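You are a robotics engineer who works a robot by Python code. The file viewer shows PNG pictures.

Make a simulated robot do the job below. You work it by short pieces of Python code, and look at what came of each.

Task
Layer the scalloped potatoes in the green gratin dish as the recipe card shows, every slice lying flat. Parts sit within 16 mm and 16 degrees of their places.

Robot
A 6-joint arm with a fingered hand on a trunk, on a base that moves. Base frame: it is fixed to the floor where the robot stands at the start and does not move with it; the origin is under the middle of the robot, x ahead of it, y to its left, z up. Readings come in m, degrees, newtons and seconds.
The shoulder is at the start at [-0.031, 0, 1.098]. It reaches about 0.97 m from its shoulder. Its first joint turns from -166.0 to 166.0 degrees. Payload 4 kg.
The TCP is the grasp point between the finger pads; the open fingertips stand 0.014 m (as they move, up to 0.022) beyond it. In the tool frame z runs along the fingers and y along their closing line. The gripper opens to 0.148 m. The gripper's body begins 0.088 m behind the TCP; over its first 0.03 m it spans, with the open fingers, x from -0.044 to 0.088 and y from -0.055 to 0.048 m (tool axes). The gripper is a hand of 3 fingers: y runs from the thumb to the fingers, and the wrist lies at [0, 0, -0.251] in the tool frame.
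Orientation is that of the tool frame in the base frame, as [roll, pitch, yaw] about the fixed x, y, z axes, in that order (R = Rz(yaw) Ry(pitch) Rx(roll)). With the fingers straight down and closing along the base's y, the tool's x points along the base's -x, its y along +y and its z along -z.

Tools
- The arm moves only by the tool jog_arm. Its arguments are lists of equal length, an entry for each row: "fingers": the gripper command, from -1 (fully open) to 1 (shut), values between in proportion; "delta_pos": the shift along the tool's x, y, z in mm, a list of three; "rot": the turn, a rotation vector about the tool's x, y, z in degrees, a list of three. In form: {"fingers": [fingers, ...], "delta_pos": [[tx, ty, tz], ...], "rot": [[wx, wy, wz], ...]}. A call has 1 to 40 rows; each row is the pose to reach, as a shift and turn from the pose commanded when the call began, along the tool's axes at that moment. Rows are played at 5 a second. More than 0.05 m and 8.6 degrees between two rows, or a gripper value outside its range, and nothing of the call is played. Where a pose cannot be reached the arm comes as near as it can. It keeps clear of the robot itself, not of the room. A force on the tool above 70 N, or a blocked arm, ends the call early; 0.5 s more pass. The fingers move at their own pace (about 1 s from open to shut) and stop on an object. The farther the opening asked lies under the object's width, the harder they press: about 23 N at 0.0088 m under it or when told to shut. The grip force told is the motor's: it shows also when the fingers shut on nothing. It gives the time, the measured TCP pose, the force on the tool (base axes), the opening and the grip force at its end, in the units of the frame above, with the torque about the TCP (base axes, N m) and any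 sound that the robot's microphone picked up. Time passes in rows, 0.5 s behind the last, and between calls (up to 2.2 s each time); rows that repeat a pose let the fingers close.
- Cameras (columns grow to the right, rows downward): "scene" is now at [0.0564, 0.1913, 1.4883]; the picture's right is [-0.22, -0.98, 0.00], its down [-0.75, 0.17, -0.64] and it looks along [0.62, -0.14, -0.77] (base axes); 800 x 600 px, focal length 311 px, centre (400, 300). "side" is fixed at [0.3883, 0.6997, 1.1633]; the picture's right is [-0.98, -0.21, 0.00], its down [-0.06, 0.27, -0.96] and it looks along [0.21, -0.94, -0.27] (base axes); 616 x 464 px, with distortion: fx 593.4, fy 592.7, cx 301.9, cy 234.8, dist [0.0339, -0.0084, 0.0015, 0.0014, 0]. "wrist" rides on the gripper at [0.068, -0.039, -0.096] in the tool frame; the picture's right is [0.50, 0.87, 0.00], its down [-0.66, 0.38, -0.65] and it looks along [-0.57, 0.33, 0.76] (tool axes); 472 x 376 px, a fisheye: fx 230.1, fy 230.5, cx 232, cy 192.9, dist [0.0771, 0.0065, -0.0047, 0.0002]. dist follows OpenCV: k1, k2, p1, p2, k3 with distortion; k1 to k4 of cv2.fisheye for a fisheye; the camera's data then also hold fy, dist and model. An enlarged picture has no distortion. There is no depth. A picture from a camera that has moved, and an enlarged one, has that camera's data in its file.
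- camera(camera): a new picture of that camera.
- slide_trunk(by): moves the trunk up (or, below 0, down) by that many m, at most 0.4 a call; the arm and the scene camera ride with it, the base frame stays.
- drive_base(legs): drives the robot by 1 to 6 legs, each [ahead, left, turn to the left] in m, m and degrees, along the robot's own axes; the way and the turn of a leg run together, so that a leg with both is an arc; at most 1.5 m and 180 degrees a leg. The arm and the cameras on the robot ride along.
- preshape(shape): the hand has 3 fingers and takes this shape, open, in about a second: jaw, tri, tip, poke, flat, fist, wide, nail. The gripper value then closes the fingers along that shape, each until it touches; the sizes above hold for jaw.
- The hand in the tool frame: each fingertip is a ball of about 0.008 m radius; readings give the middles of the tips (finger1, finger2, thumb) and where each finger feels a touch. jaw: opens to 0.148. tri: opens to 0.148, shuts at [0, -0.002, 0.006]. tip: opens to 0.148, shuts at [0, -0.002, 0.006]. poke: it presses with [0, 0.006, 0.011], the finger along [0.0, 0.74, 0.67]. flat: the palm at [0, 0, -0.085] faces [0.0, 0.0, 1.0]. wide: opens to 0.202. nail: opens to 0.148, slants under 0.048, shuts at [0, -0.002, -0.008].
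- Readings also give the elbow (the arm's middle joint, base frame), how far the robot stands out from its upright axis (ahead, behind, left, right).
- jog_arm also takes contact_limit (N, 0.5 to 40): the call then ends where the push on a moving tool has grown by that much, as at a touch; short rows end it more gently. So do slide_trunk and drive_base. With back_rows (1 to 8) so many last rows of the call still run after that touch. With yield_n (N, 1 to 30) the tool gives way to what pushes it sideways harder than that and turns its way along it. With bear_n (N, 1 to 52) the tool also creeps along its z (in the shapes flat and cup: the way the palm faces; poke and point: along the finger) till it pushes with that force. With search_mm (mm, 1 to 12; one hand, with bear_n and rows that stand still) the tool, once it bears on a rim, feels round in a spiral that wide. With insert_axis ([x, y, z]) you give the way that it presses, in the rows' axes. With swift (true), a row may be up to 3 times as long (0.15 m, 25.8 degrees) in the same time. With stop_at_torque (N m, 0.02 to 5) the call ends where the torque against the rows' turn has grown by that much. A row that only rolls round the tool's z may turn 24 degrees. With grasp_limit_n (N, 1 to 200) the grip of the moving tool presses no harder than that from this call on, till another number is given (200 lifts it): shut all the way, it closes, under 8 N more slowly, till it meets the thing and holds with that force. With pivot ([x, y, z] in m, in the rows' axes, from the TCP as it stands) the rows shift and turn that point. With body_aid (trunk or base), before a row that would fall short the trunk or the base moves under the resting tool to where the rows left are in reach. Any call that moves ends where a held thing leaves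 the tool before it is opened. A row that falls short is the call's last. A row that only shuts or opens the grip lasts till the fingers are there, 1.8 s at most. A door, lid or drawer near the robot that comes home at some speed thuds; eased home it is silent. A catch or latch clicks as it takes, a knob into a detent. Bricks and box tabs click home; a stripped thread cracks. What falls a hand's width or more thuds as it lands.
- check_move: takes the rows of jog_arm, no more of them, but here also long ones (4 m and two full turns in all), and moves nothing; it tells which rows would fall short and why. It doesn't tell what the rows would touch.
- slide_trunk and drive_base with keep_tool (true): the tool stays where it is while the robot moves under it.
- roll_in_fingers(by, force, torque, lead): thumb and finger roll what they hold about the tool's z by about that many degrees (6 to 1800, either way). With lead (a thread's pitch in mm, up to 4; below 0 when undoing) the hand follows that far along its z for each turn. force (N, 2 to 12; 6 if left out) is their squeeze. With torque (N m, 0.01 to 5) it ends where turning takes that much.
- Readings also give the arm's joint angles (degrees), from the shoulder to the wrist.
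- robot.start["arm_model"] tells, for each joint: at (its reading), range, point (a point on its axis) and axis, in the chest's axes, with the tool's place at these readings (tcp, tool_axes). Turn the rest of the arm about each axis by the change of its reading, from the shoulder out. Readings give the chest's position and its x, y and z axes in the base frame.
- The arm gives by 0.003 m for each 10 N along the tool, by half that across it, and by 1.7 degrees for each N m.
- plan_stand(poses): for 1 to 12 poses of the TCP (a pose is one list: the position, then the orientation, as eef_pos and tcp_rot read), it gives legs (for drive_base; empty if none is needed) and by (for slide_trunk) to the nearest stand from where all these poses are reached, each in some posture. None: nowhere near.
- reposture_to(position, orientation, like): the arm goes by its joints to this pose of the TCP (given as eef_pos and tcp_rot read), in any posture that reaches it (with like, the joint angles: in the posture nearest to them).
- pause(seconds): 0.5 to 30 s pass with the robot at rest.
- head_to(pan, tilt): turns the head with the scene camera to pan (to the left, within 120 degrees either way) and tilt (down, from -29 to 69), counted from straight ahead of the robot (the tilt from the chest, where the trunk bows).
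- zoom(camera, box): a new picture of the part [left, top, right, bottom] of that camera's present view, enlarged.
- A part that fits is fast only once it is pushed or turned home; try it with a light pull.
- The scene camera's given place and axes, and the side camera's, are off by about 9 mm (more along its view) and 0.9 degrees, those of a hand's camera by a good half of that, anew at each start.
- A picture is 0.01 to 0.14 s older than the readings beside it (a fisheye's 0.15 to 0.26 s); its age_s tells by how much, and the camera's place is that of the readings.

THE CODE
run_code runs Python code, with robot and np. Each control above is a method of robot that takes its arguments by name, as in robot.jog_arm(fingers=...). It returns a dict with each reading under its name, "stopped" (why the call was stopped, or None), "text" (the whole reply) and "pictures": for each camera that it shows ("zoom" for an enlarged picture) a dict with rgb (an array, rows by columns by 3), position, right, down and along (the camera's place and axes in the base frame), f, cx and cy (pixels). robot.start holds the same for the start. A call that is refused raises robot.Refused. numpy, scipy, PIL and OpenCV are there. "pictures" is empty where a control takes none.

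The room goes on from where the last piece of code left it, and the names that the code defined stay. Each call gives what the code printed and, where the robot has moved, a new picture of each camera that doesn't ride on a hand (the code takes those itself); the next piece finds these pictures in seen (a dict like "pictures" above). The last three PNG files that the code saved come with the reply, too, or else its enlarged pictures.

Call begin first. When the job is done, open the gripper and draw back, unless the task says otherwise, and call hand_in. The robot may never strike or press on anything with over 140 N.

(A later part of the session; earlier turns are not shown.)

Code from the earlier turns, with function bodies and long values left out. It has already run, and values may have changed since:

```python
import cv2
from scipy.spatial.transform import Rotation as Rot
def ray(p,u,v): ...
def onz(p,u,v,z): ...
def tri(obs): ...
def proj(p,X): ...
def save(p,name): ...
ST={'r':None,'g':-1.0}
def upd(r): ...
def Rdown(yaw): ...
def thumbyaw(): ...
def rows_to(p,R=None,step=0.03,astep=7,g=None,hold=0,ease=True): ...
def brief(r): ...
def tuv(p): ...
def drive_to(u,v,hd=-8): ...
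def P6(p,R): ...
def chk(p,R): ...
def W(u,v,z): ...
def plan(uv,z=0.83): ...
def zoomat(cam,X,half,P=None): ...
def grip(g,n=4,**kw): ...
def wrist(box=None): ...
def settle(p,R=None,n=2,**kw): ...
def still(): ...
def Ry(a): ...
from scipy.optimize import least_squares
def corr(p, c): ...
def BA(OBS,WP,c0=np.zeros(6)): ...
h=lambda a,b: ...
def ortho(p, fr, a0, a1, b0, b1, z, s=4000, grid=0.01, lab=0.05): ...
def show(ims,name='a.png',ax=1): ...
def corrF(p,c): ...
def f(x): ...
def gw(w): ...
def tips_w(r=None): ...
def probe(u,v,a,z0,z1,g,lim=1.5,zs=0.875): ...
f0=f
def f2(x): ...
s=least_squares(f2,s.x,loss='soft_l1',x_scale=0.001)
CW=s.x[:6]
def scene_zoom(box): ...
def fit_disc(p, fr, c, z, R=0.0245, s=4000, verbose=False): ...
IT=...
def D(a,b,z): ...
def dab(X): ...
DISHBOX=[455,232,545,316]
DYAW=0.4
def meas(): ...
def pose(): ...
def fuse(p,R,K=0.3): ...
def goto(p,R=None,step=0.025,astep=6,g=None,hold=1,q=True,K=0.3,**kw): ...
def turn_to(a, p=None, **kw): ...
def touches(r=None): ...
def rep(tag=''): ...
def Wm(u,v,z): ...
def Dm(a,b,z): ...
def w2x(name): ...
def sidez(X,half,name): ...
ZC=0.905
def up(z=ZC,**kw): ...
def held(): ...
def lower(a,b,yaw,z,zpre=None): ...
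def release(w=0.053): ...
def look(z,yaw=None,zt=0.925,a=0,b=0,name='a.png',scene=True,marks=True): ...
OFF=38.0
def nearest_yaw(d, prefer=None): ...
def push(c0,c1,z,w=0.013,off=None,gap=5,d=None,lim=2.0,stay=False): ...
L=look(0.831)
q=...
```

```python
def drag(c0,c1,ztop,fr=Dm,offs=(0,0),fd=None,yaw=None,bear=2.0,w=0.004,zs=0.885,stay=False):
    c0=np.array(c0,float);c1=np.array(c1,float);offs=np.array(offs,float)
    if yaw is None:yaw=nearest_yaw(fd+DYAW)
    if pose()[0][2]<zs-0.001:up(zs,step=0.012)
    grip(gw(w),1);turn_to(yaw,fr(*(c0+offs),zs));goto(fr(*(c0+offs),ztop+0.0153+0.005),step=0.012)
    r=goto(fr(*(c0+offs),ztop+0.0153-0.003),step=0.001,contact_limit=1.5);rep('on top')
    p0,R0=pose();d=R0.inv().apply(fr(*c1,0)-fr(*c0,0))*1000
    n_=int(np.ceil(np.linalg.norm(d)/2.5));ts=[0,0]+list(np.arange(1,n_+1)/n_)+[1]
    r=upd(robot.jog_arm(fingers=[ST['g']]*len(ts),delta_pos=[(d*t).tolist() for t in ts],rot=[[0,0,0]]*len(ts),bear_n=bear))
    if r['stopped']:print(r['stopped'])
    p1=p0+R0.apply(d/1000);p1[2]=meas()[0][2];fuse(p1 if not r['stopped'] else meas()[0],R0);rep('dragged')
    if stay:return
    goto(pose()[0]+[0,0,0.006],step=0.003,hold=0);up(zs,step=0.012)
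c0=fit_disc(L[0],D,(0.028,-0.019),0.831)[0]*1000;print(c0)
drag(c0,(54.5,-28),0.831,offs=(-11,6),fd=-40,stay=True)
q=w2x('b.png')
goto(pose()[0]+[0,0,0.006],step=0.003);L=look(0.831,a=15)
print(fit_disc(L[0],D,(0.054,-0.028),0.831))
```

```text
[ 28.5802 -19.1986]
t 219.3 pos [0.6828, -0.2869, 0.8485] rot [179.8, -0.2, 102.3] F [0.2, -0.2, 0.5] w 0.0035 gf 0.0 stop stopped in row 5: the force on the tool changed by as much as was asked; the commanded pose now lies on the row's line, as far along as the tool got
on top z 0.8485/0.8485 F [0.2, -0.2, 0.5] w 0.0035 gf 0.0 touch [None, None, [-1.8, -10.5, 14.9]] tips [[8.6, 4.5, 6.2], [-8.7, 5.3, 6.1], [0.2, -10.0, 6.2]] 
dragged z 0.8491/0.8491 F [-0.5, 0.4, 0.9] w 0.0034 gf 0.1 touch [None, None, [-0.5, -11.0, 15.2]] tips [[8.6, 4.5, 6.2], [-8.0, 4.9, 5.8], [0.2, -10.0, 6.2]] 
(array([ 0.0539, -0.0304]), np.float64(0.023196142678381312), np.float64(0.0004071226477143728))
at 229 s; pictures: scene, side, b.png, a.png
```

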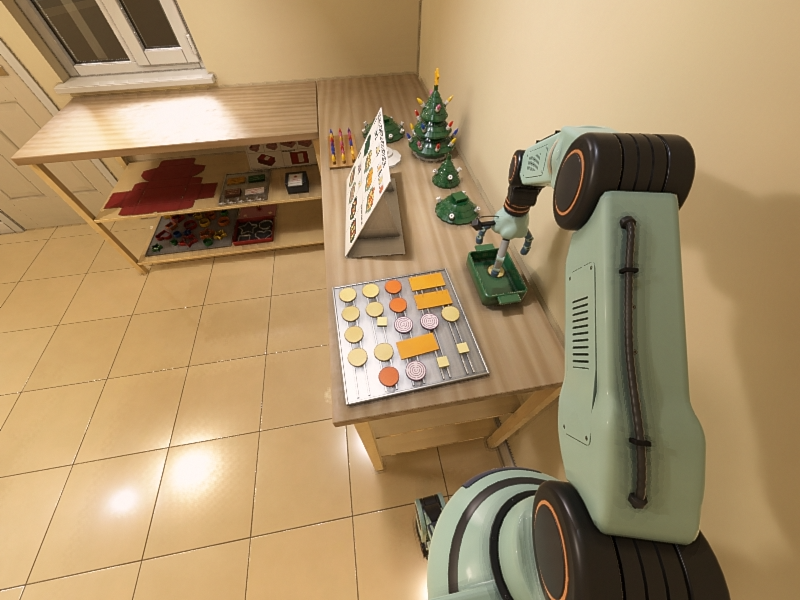

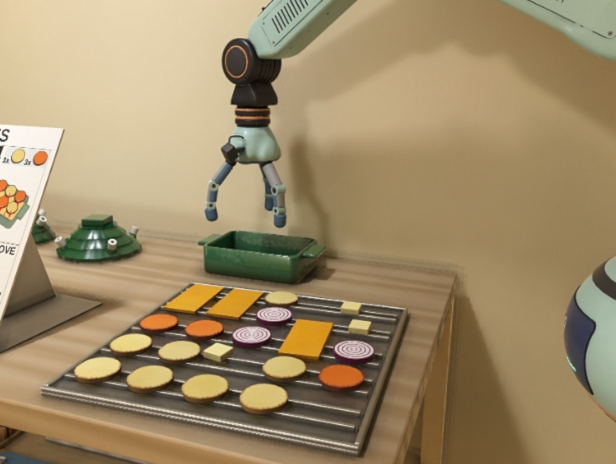

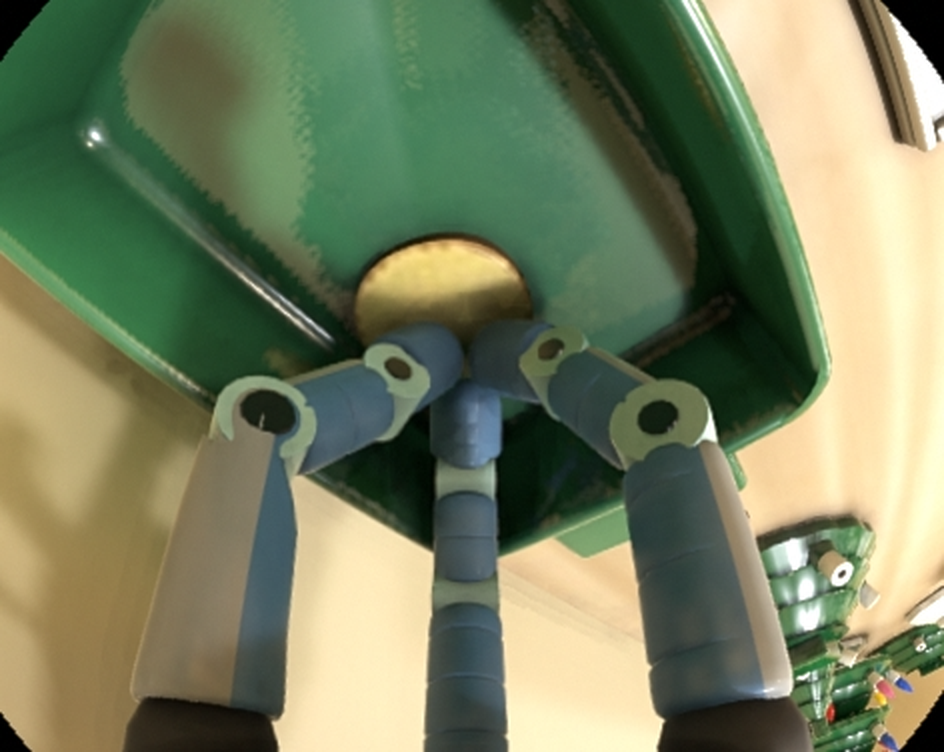

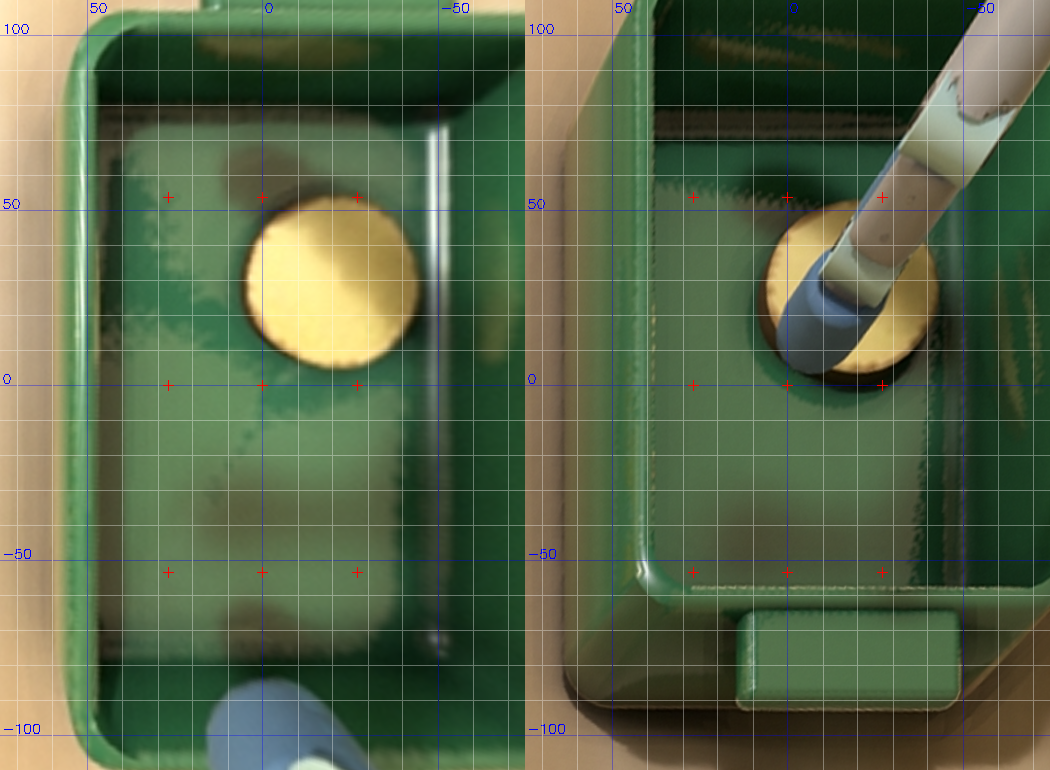

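```python
ZP1=0.833
c0=fit_disc(L[0],D,(0.029,-0.020),ZP1)[0]*1000;print(c0)
push(c0,(54,-27),0.8418,w=0.018,off=38.5,d=-38,gap=4)
L=look(ZP1,a=15)
print(fit_disc(L[0],D,(0.054,-0.027),ZP1))
```

```text
[ 29.1368 -18.8775]
t 238.6 pos [0.6858, -0.2753, 0.8416] rot [-179.8, 0.1, 44.7] F [-0.4, 0.3, 0.7] w 0.018 gf 0.0 stop stopped in row 10: the force on the tool changed by as much as was asked; the commanded pose now lies on the row's line, as far along as the tool got
pushed z 0.8418/0.8416 F [-0.4, 0.3, 0.7] w 0.018 gf 0.0 touch [None, None, [1.0, -18.2, 15.5]] tips [[15.0, 7.7, 7.0], [-15.0, 8.3, 6.4], [0.1, -17.2, 5.6]] 
(array([ 0.05  , -0.0253]), np.float64(0.024336173987039626), np.float64(0.0004056028873075674))
at 244 s; pictures: scene, side, a.png
```

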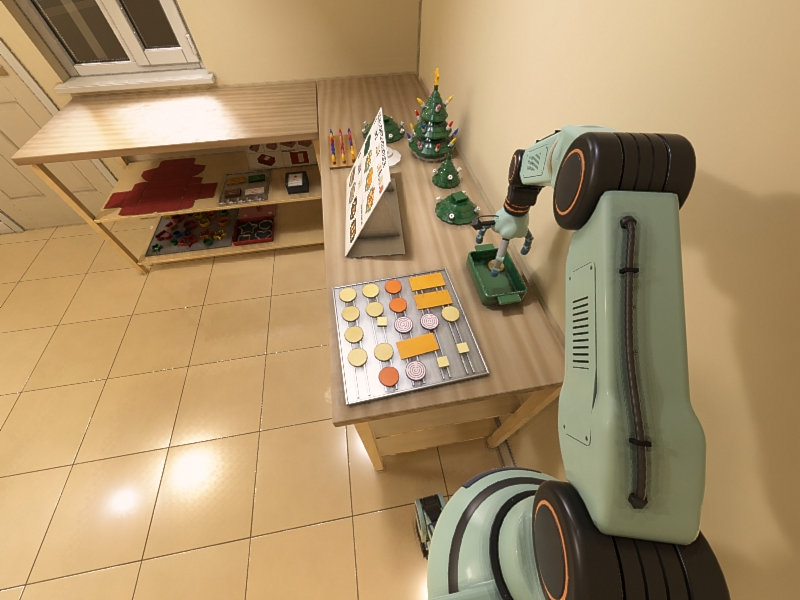

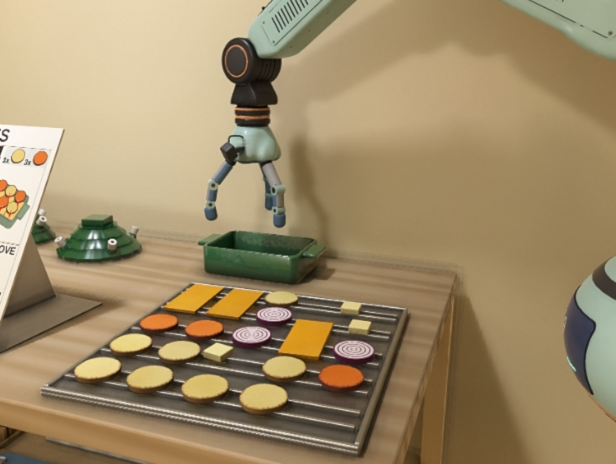

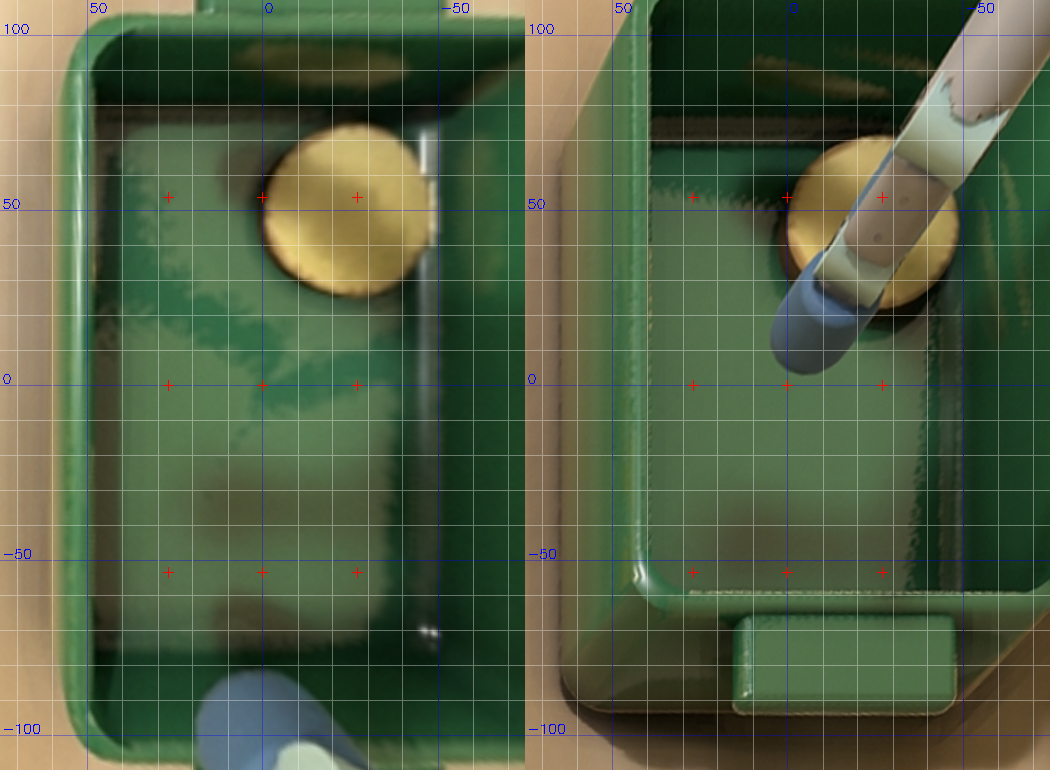

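```python
def wrist(box=None):
    if box is None:p=robot.camera(camera='wrist')['pictures']['wrist']
    else:p=robot.zoom(camera='wrist',box=box)['pictures']['zoom']
    p=dict(p);pm,Rm=meas();pe,Re=pose();dR=Re*Rm.inv()
    p['position']=pe+dR.apply(np.array(p['position'])-pm)
    for k in('right','down','along'):p[k]=dR.apply(np.array(p[k]))
    p['tcp']=(pe,Re);return p
ZP1=0.8325
push((49.5,-25),(56,-28.5),0.8428,w=0.018,off=38.5,d=-40,gap=3,lim=2.5)
L=look(ZP1,a=0,b=-8,yaw=-180)
for q in L:print(fit_disc(q,D,(0.055,-0.028),ZP1))
```

```text
pushed z 0.8429/0.8430 F [0.3, 1.2, -0.8] w 0.0185 gf 0.1 touch None tips [[15.3, 8.3, 5.8], [-12.7, 7.8, 6.2], [0.0, -16.7, 5.4]] 
(array([ 0.0549, -0.0273]), np.float64(0.02444913637430349), np.float64(0.00023332127295819238))
(array([ 0.0515, -0.026 ]), np.float64(0.024533401926474737), np.float64(0.0001998686909494233))
at 258 s; pictures: scene, side, a.png
```

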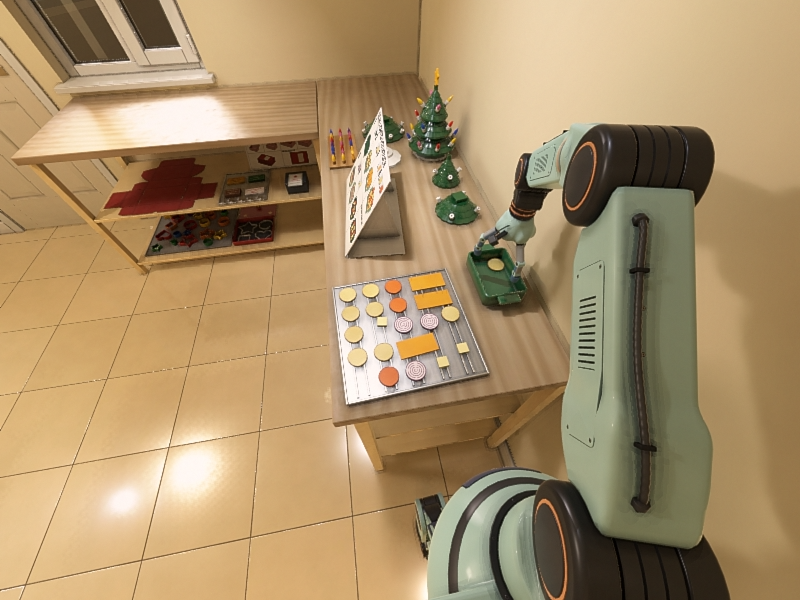

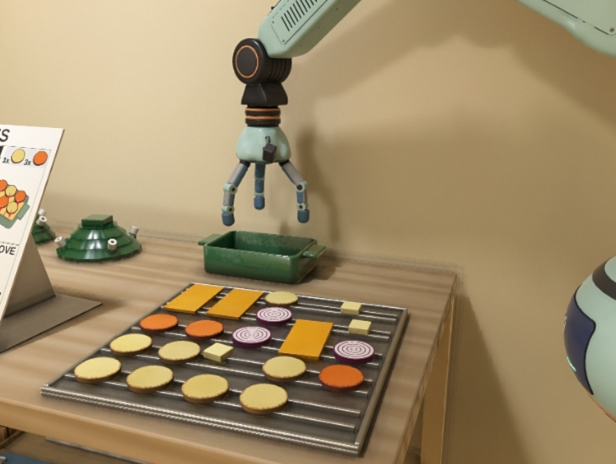

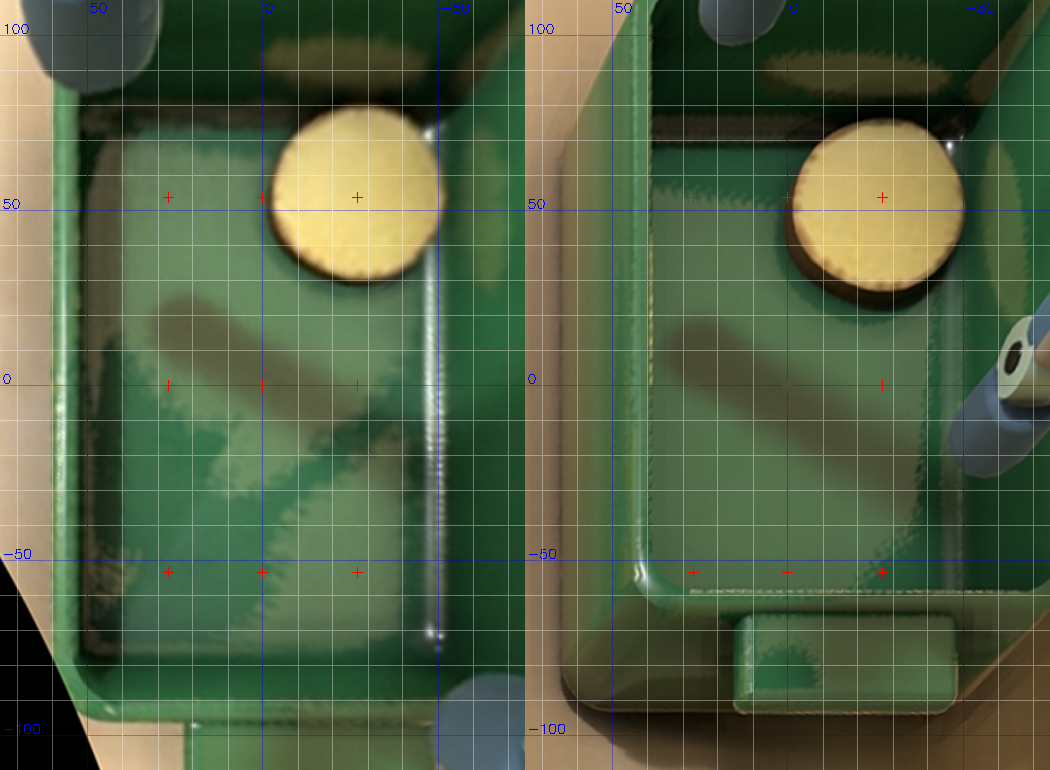

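```python
def pick(c,yaw,z=0.8428,w=0.058,wn=0.052,wc=0.040,f=6,zs=ZC):
    if pose()[0][2]<zs-0.002:up(zs)
    turn_to(yaw,Wm(*c,zs),g=gw(w));goto(Wm(*c,0.858),step=0.015)
    r=goto(Wm(*c,z),step=0.003,contact_limit=2.5)
    if pose()[0][2]>z+0.0012:
        rep('early')
        if pose()[0][2]>z+0.005:up(0.87);raise RuntimeError('blocked high')
        grip(gw(wn),2);r=goto(Wm(*c,z),step=0.001,contact_limit=2.5)
    grip(gw(wc),5,grasp_limit_n=f);rep('shut')
    goto(pose()[0]+[0,0,0.008],step=0.004);rep('lift')
    if not held():raise RuntimeError('not held')
def find(q,c,z,fr=D):
    c_,R_,e=fit_disc(q,fr,np.array(c)/1000,z);print('  disc',(c_*1000).round(1),'R %.1f err %.2f'%(R_*1000,e*1000));return c_*1000
pick(IT['P2'],-177)
lower(-27,-17,-150,0.8420);release()
push((-27,-17),(-56,-28.5),0.8428,w=0.018,off=38.5,d=-141,gap=4,lim=2.5)
L=look(ZP1,a=0,b=-8,yaw=-180)
for c in [(55,-28),(-55,-28)]:find(L[0],c,ZP1)
```

```text
shut z 0.8429/0.8430 F [-0.5, -0.3, -1.4] w 0.0458 gf 6.1 touch [[22.1, 12.9, 6.4], [-21.9, 12.3, 6.5], [0.4, -23.7, 6.3]] tips [[26.9, 15.7, 5.7], [-25.6, 17.2, 5.4], [-0.2, -30.8, 5.3]] 
lift z 0.8507/0.8504 F [0.3, -0.9, 0.2] w 0.0458 gf 6.2 touch [[21.2, 13.3, 5.6], [-21.8, 12.6, 5.7], [0.2, -23.8, 6.2]] tips [[26.9, 15.7, 5.7], [-25.6, 17.2, 5.4], [-0.2, -30.8, 5.3]] 
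low z 0.8421/0.8423 F [0.3, 0.5, -1.0] w 0.0454 gf 5.7 touch [[22.6, 11.8, 5.9], [-21.9, 11.9, 5.8], [0.1, -24.3, 5.9]] tips [[27.3, 14.7, 5.8], [-26.5, 14.2, 5.7], [-0.2, -30.8, 5.3]] 
open z 0.8421/0.8428 F [-1.1, 0.8, 1.2] w 0.0524 gf 0.0 touch None tips [[29.7, 16.8, 5.7], [-29.4, 16.9, 5.4], [-0.4, -34.0, 5.9]] 
pushed z 0.8427/0.8425 F [0.3, -0.3, 0.2] w 0.0173 gf 0.1 touch None tips [[13.9, 8.0, 6.6], [-13.1, 9.0, 5.8], [-0.5, -17.1, 5.7]] 
  disc [ 52.8 -27.4] R 24.2 err 0.30
  disc [-54.1 -27. ] R 24.2 err 0.35
at 297 s; pictures: scene, side, a.png
```

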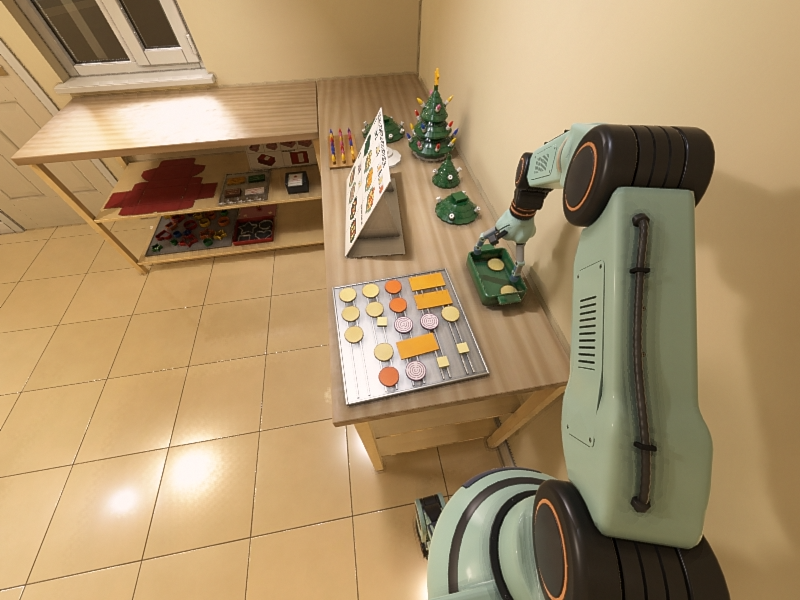

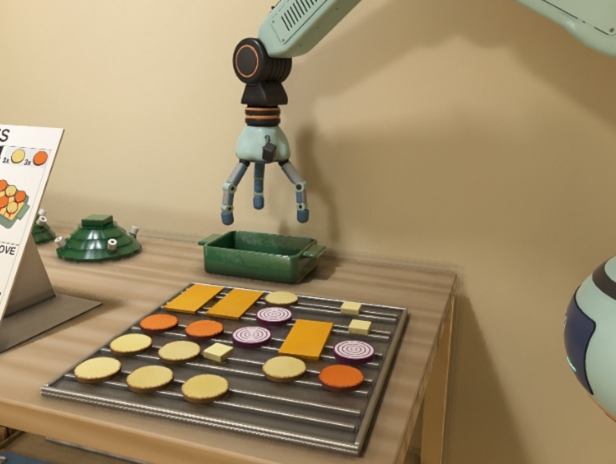

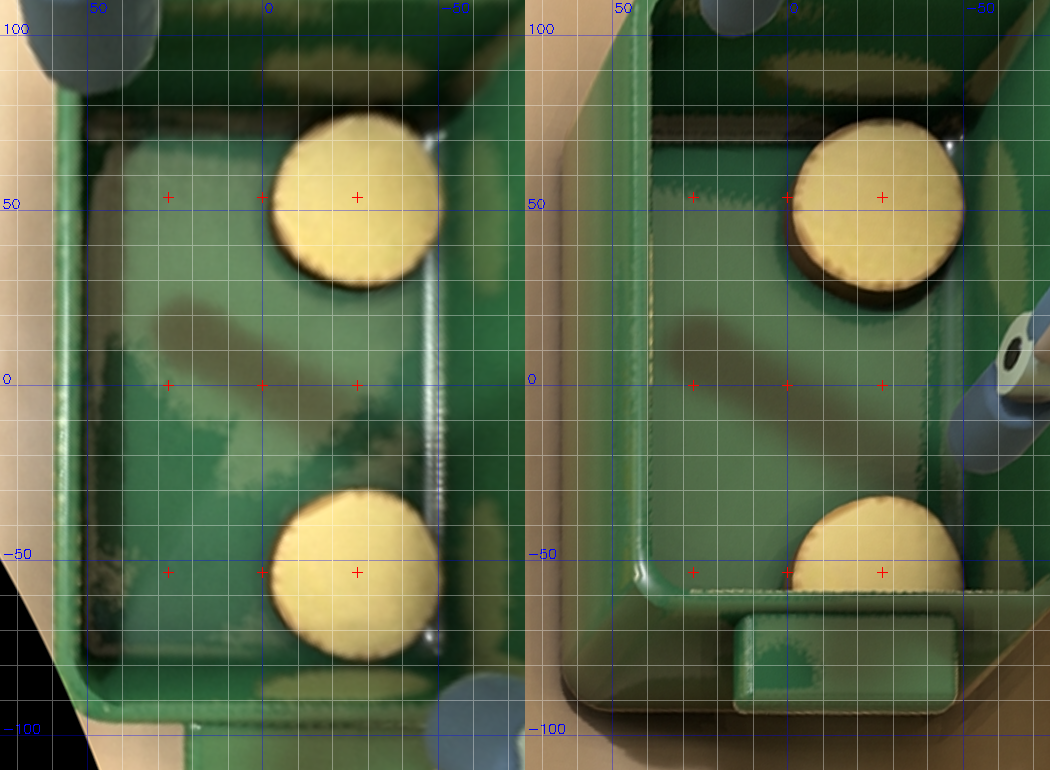

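```python
pick(IT['P3'],-177)
lower(21.5,15,-210,0.8428);release(0.052)
push((21.5,15),(56,28),0.8428,w=0.008,off=38,d=36,gap=3,lim=2.5)
L=look(ZP1,a=0,b=-8,yaw=-180)
for c in [(55,-28),(-55,-28),(55,28)]:find(L[0],c,ZP1)
```

```text
shut z 0.8429/0.8434 F [0.5, -0.5, 0.1] w 0.0468 gf 6.2 touch [[22.4, 12.5, 6.0], [-22.1, 11.8, 6.4], [0.0, -23.9, 5.7]] tips [[27.1, 14.7, 5.7], [-26.7, 15.8, 5.7], [0.4, -30.1, 6.0]] 
lift z 0.8509/0.8508 F [-0.3, 0.3, -0.3] w 0.0468 gf 5.7 touch [[21.3, 12.6, 6.0], [-22.3, 11.8, 5.6], [-0.1, -24.3, 6.1]] tips [[27.1, 14.7, 5.7], [-26.7, 15.8, 5.7], [0.4, -30.1, 6.0]] 
low z 0.8426/0.8422 F [-0.7, -0.6, -1.0] w 0.0462 gf 5.9 touch [[21.0, 11.5, 5.6], [-22.4, 12.3, 4.6], [0.5, -24.8, 5.9]] tips [[26.3, 14.5, 5.1], [-27.4, 15.3, 5.4], [0.0, -30.7, 6.6]] 
open z 0.8426/0.8423 F [0.0, -0.5, 0.1] w 0.0509 gf 0.2 touch None tips [[30.9, 17.1, 5.1], [-29.5, 16.8, 5.7], [-0.4, -34.3, 5.7]] 
pushed z 0.8428/0.8428 F [-0.4, 0.6, -0.6] w 0.0074 gf 0.0 touch None tips [[9.0, 6.3, 6.6], [-9.6, 6.4, 6.1], [0.2, -12.5, 5.7]] 
  disc [ 52.4 -26.1] R 24.1 err 0.30
  disc [-54.4 -25.9] R 24.1 err 0.33
  disc [50.8 30.2] R 24.2 err 0.27
at 339 s; pictures: scene, side, a.png
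```

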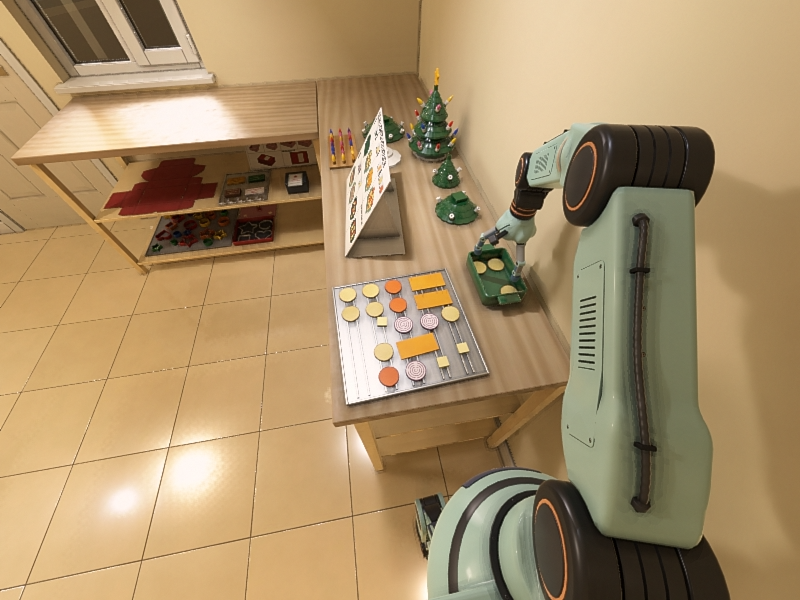

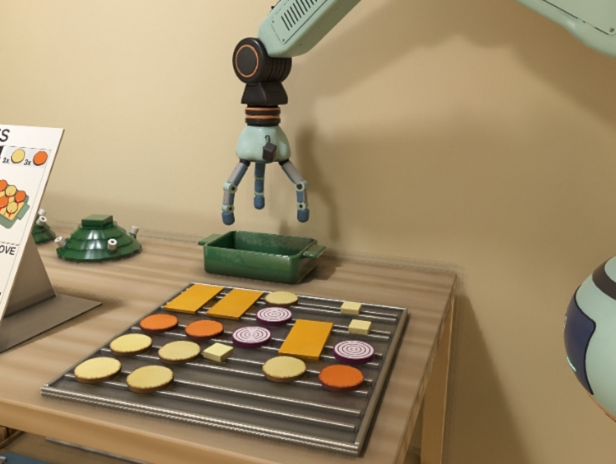

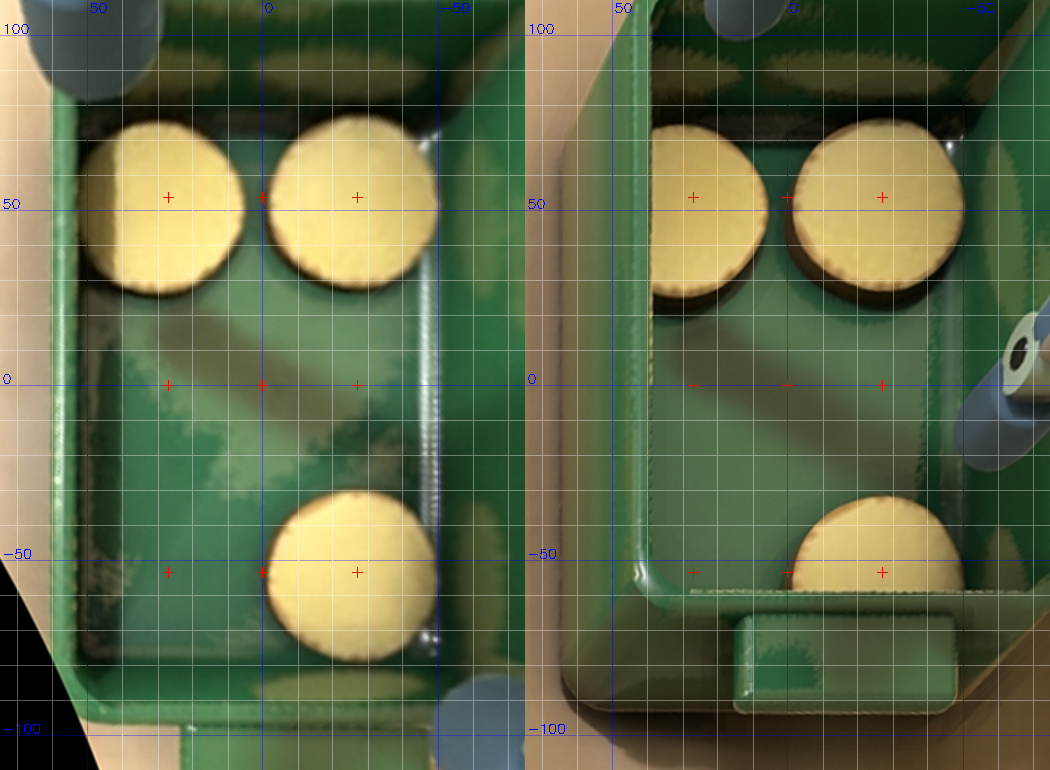

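```python
pick(IT['P4'],-177)
lower(-21.5,15,-210,0.8428);release(0.052)
push((-21.5,15),(-57,27),0.8428,w=0.008,off=38,d=146,gap=3,lim=2.5)
L=look(ZP1,a=0,b=-8,yaw=-180)
for c in [(55,-28),(-55,-28),(52,29),(-55,28)]:find(L[0],c,ZP1)
```

```text
shut z 0.8427/0.8419 F [-0.5, 0.3, 0.0] w 0.0477 gf 5.8 touch [[21.4, 11.2, 5.9], [-22.4, 11.3, 6.6], [0.0, -24.7, 5.2]] tips [[26.6, 15.5, 5.6], [-26.8, 15.1, 5.9], [0.1, -30.5, 5.3]] 
lift z 0.8504/0.8498 F [1.2, -0.3, 0.0] w 0.0477 gf 6.1 touch [[21.4, 12.2, 6.6], [-22.4, 11.0, 6.0], [0.7, -25.6, 4.6]] tips [[26.6, 15.5, 5.6], [-26.8, 15.1, 5.9], [0.1, -30.5, 5.3]] 
low z 0.8426/0.8421 F [0.6, 0.6, -0.3] w 0.0479 gf 5.7 touch [[20.6, 11.4, 4.5], [-22.9, 10.6, 4.6], [0.0, -26.0, 4.3]] tips [[25.8, 13.7, 4.3], [-27.2, 14.5, 6.5], [0.3, -31.7, 5.0]] 
open z 0.8426/0.8422 F [0.8, 1.0, -0.1] w 0.0532 gf 0.1 touch None tips [[28.9, 15.8, 6.5], [-29.5, 17.1, 5.9], [-0.1, -33.5, 5.0]] 
pushed z 0.8427/0.8423 F [-0.2, -0.2, 0.2] w 0.0075 gf 0.1 touch None tips [[9.8, 5.3, 5.9], [-10.4, 5.9, 5.7], [-0.3, -11.9, 5.9]] 
  disc [ 55.1 -26.7] R 24.3 err 0.24
  disc [-52.5 -25.9] R 24.1 err 0.30
  disc [53.6 29.9] R 24.5 err 0.24
  disc [-52.9  27.7] R 24.3 err 0.32
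at 378 s; pictures: scene, side, a.png
```

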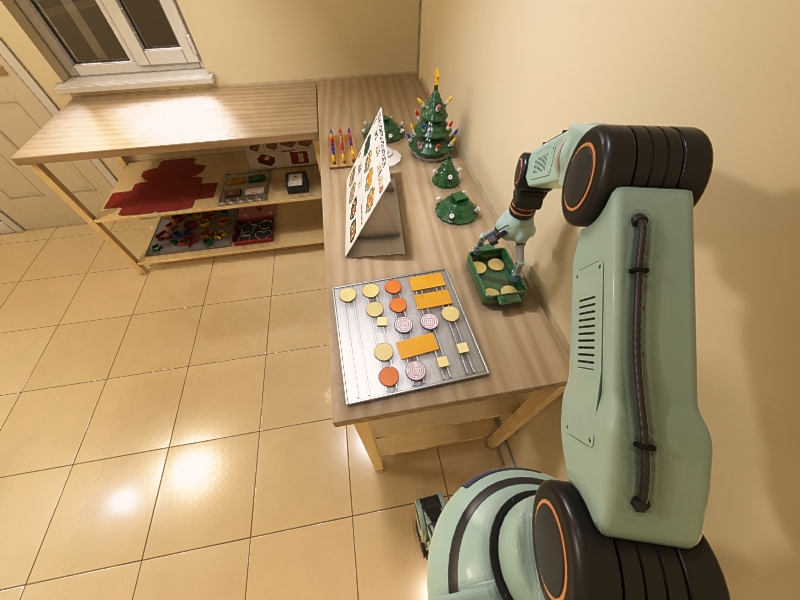

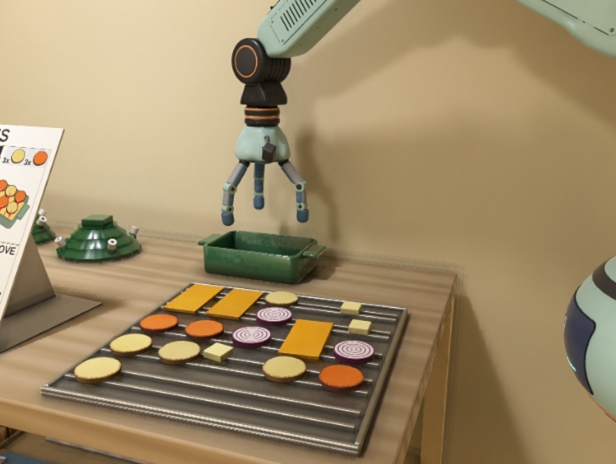

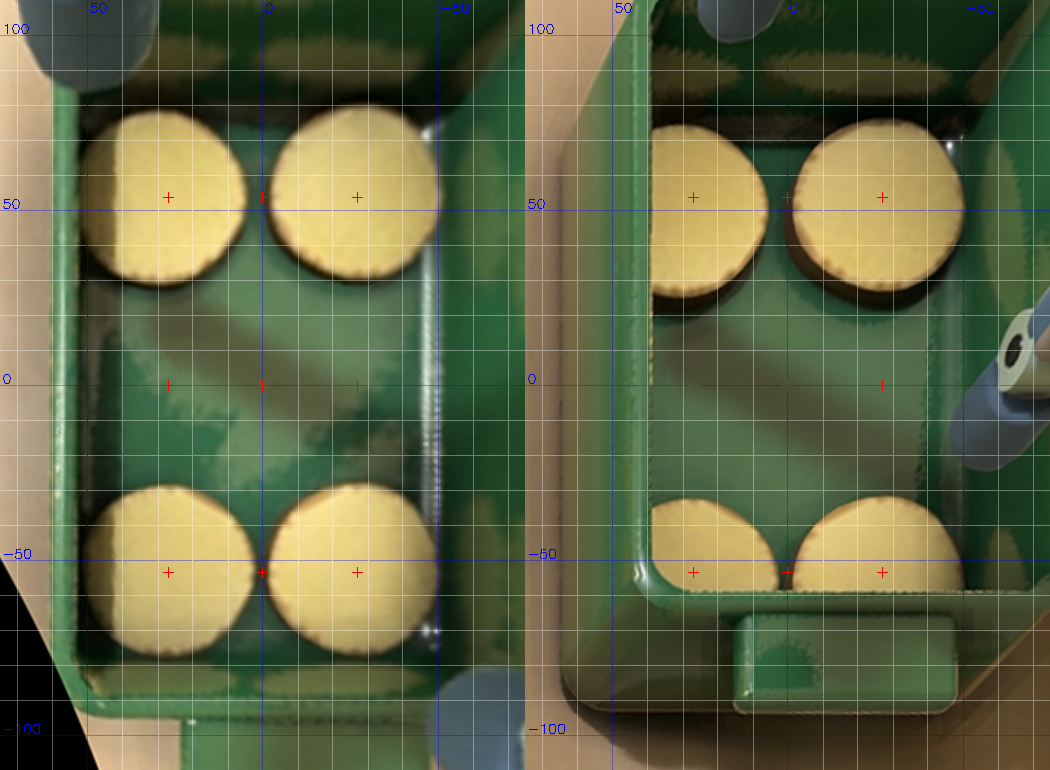

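```python
pick(IT['P5'],-177)
lower(0,-22.5,-150,0.8495);still()
q=w2x('b.png')
zh=pose()[0][2]-0.0036
find(q,(0,-22.5),zh)
for c in [(55,-28),(-55,-28),(52,29),(-55,28)]:find(q,c,ZP1)
show([ortho(q,D,-0.11,0.11,-0.075,0.075,z,3500) for z in (ZP1,zh)])
```

```text
shut z 0.8424/0.8416 F [-0.6, -0.1, -0.3] w 0.0468 gf 6.2 touch [[21.6, 13.1, 6.2], [-20.6, 11.3, 5.2], [1.0, -24.4, 5.2]] tips [[26.5, 16.5, 6.5], [-26.2, 14.3, 5.0], [0.0, -30.1, 4.8]] 
lift z 0.8505/0.8505 F [-0.2, 0.2, -0.5] w 0.0471 gf 6.3 touch [[23.0, 12.4, 6.2], [-20.5, 12.6, 5.2], [1.2, -25.7, 4.5]] tips [[27.0, 15.1, 6.3], [-26.2, 14.3, 5.0], [0.0, -31.1, 5.0]] 
low z 0.8499/0.8510 F [-0.7, 1.5, 1.0] w 0.0476 gf 5.8 touch [[23.8, 11.0, 5.1], [-20.0, 12.4, 5.1], [0.9, -24.7, 4.7]] tips [[28.1, 14.8, 5.8], [-24.9, 14.9, 4.8], [0.0, -31.1, 5.0]] 
  disc [ -1.  -20.3] R 24.1 err 0.34
  disc [ 50.7 -26.4] R 24.6 err 0.38
  disc [-54.1 -25.6] R 24.0 err 0.27
  disc [49.4 30.6] R 24.8 err 0.46
  disc [-53.7  26.5] R 23.2 err 0.31
at 399 s; pictures: scene, side, b.png, a.png
```

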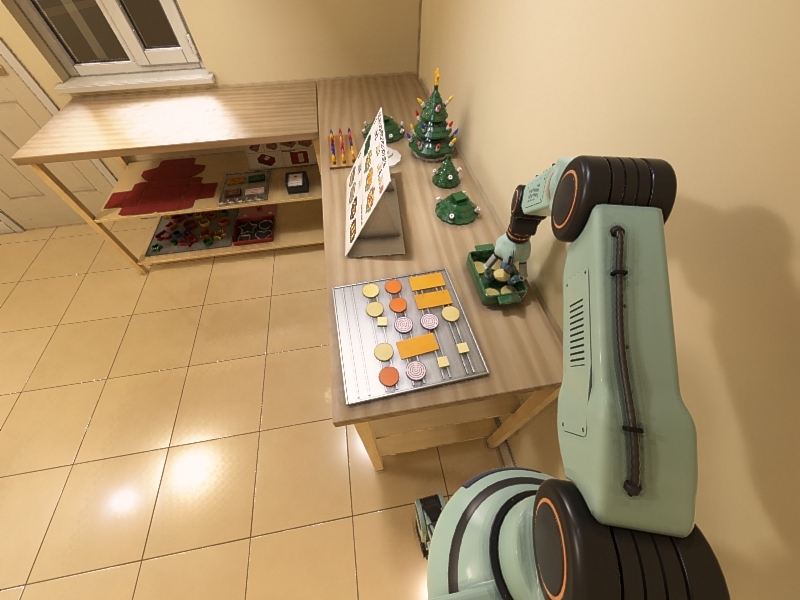

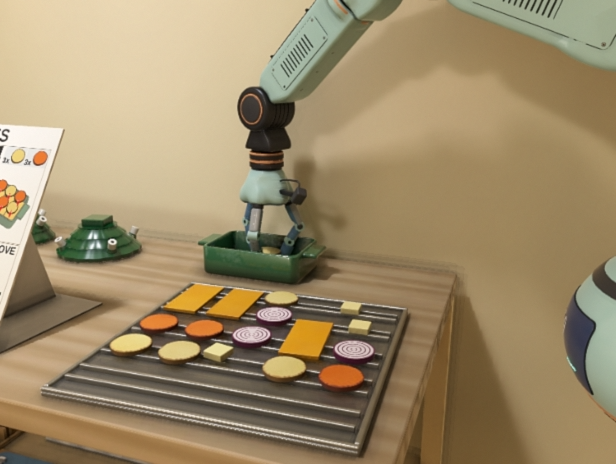

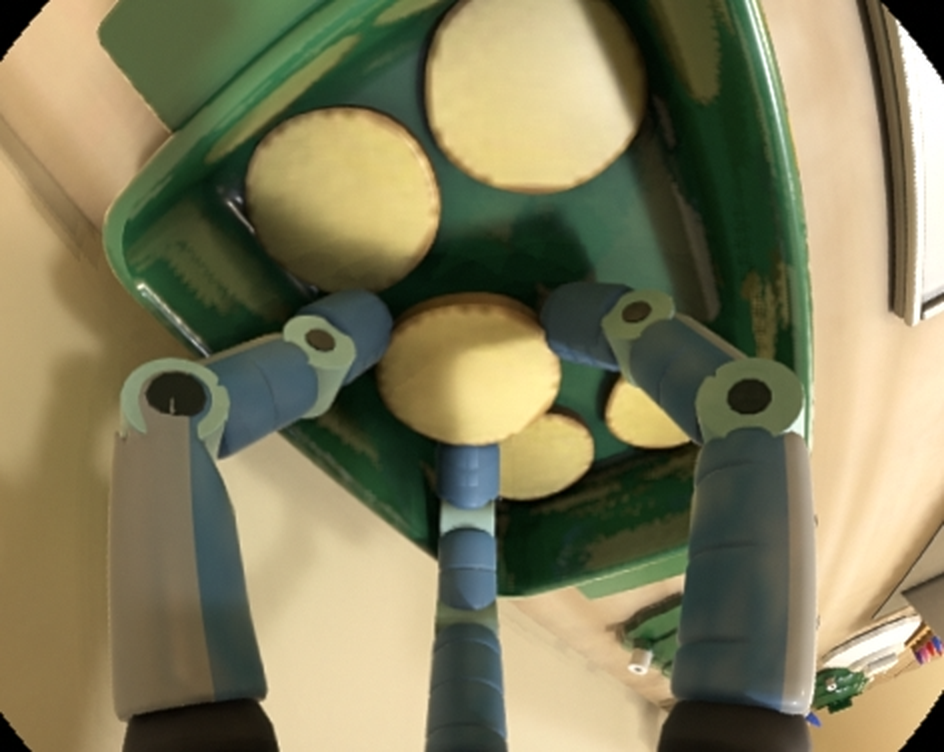

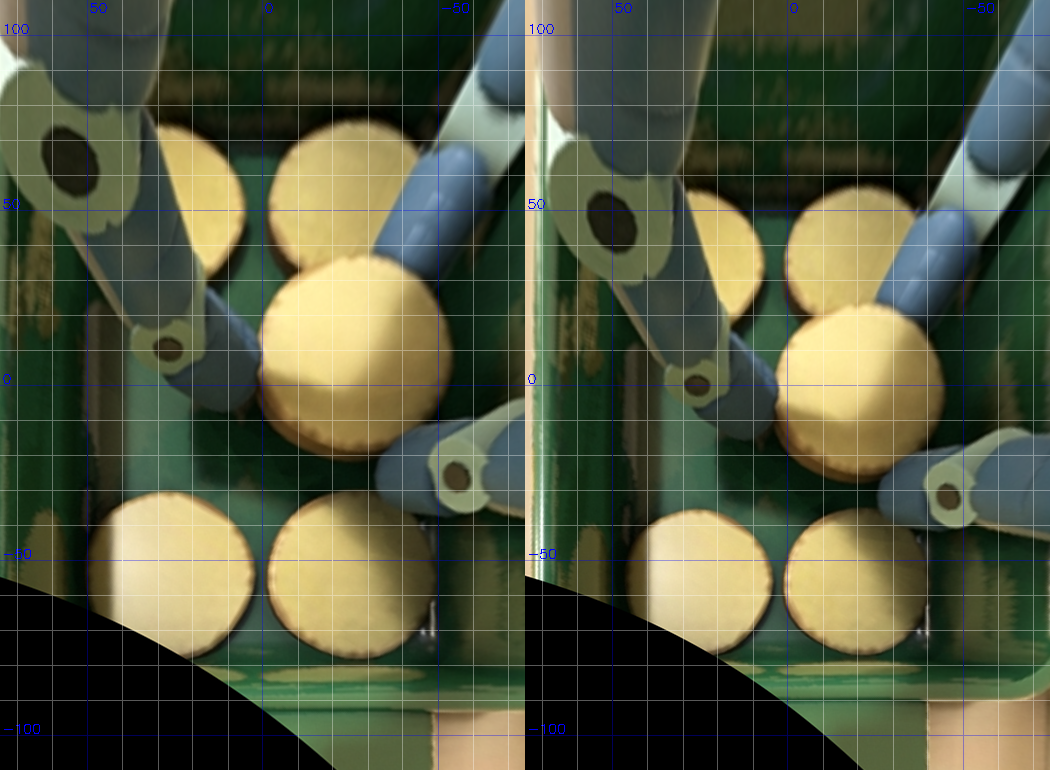

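```python
s=least_squares(f0,s.x,loss='soft_l1',x_scale=0.001);CW=s.x[:6];CT=s.x[6:12];CS=s.x[12:18];print(CW[3:]*1000)
goto(pose()[0]+[0,0,-0.0008],step=0.001,contact_limit=2)
release(0.052)
L=look(ZP1,a=0,b=-8,yaw=-180)
cs=[find(L[0],c,ZP1) for c in [(55,-28),(-55,-28),(52,29),(-55,28),(0,-22)]]
```

```text
[ 1.4888 -0.5399  2.2269]
open z 0.8491/0.8488 F [-0.6, 2.9, -0.3] w 0.0518 gf 0.2 touch [None, [-50.9, 22.5, -19.9], None] tips [[29.9, 16.2, 7.0], [-26.8, 15.9, 5.5], [-0.5, -33.4, 5.4]] 
  disc [ 56.5 -27.5] R 24.9 err 0.24
  disc [-53.3 -27.4] R 24.7 err 0.24
  disc [54.7 30.3] R 24.9 err 0.23
  disc [-54.1  27.4] R 24.8 err 0.28
  disc [  1.1 -19.7] R 24.6 err 0.22
at 405 s; pictures: scene, side, a.png
```

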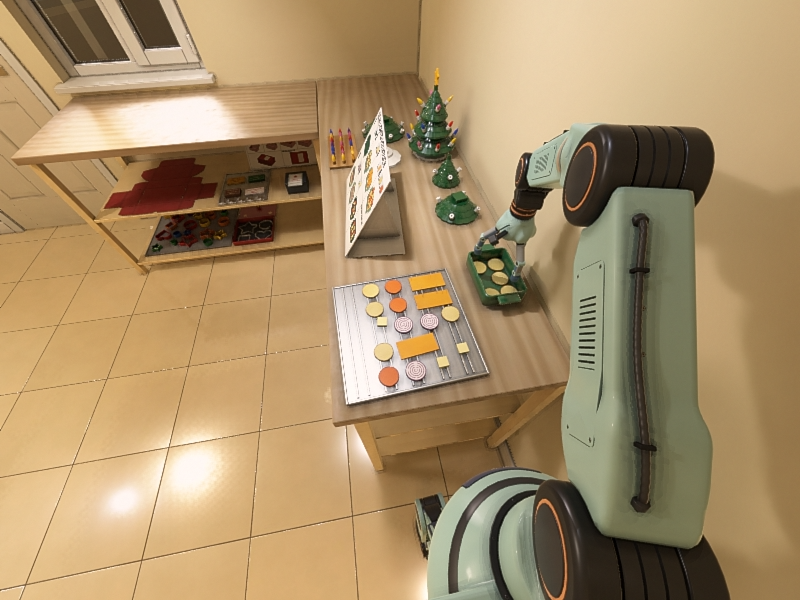

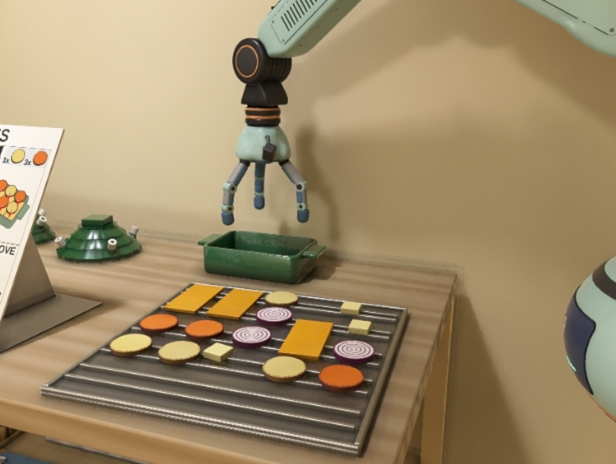

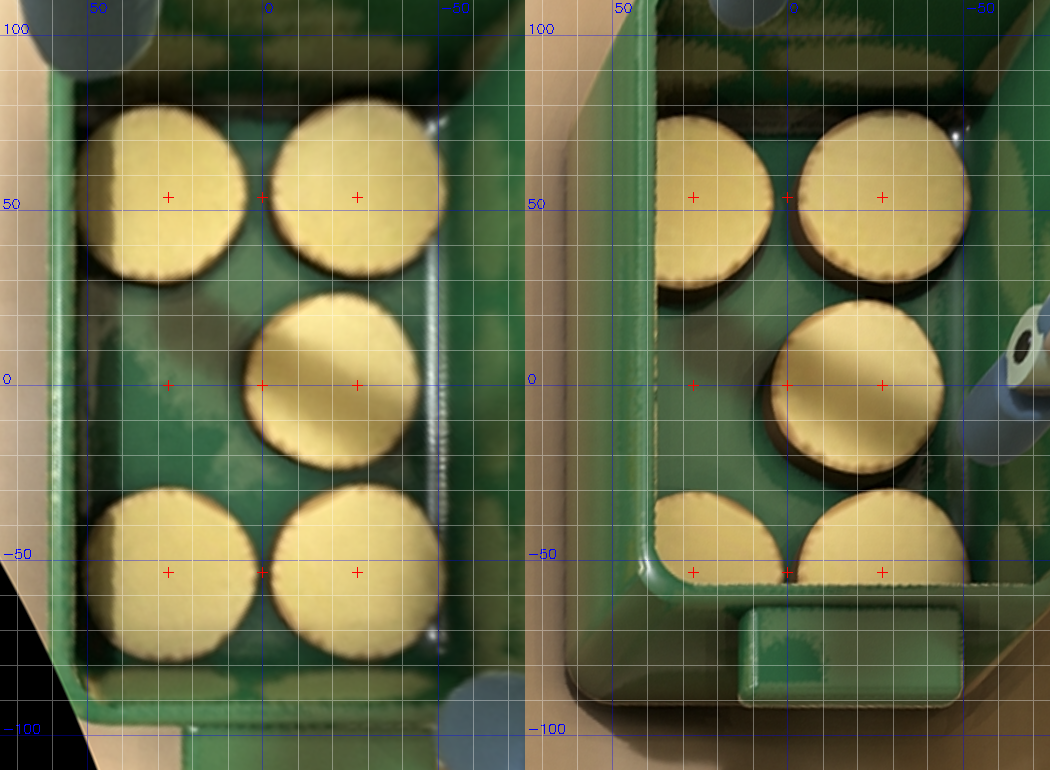

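```python
def Rlean(yaw,dirdeg,ang):
    # lean the top of the hand by ang toward the table-frame direction dirdeg
    a=np.radians(dirdeg-8);n_=np.array([np.cos(a),np.sin(a),0])
    return Rot.from_rotvec(np.radians(ang)*np.cross([0,0,1.],n_))*Ry(yaw)
def push1(c0,c1,z,lean=4,off=40.5,gap=2.5,lim=2.5):
    c0=np.array(c0,float);c1=np.array(c1,float);e=(c1-c0)/np.linalg.norm(c1-c0);d=np.degrees(np.arctan2(e[1],e[0]))
    yaw=nearest_yaw(d+DYAW);s0=c0-e*(off+gap);s1=c1-e*off
    if pose()[0][2]<0.885:up(0.885,step=0.012)
    grip(gw(0.001),1);turn_to(yaw,Dm(*s0,0.885));goto(Dm(*s0,z+0.018),Rlean(yaw,d,lean),step=0.012)
    r=goto(Dm(*s0,z),step=0.003,contact_limit=2.0)
    if r['stopped'] and pose()[0][2]>z+0.002:
        rep('blocked');up(0.885,step=0.012);return False
    rep('down')
    r=goto(Dm(*s1,z),step=0.002,contact_limit=lim);rep('pushed');print(dab(pose()[0])*1000)
    goto(Dm(*(dab(pose()[0])*1000-e*3),z+0.002),hold=0);up(0.885,step=0.012);return True
push1((0,-20),(0,-29.5),0.8430)
L=look(ZP1,a=0,b=-8,yaw=-180)
cs=[find(L[0],c,ZP1) for c in [(55,-28),(-55,-28),(52,29),(-55,28),(0,-28)]]
```

```text
down z 0.8431/0.8434 F [1.0, -0.5, -0.4] w 0.0 gf 6.3 touch None tips [[6.5, 3.5, 7.4], [-6.5, 2.5, 7.8], [-0.3, -8.4, 5.6]] 
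pushed z 0.8429/0.8427 F [0.3, 0.3, -0.4] w 0.0 gf 5.7 touch None tips [[6.5, 3.5, 7.4], [-6.5, 2.5, 7.8], [-0.3, -8.4, 5.6]] 
[ 0.0939 11.1615]
  disc [ 57.1 -27.7] R 24.9 err 0.21
  disc [-53.  -27.7] R 24.7 err 0.39
  disc [55.3 30.1] R 25.0 err 0.23
  disc [-53.6  27.3] R 24.9 err 0.37
  disc [  1.7 -28.8] R 24.7 err 0.21
at 423 s; pictures: scene, side, a.png
```

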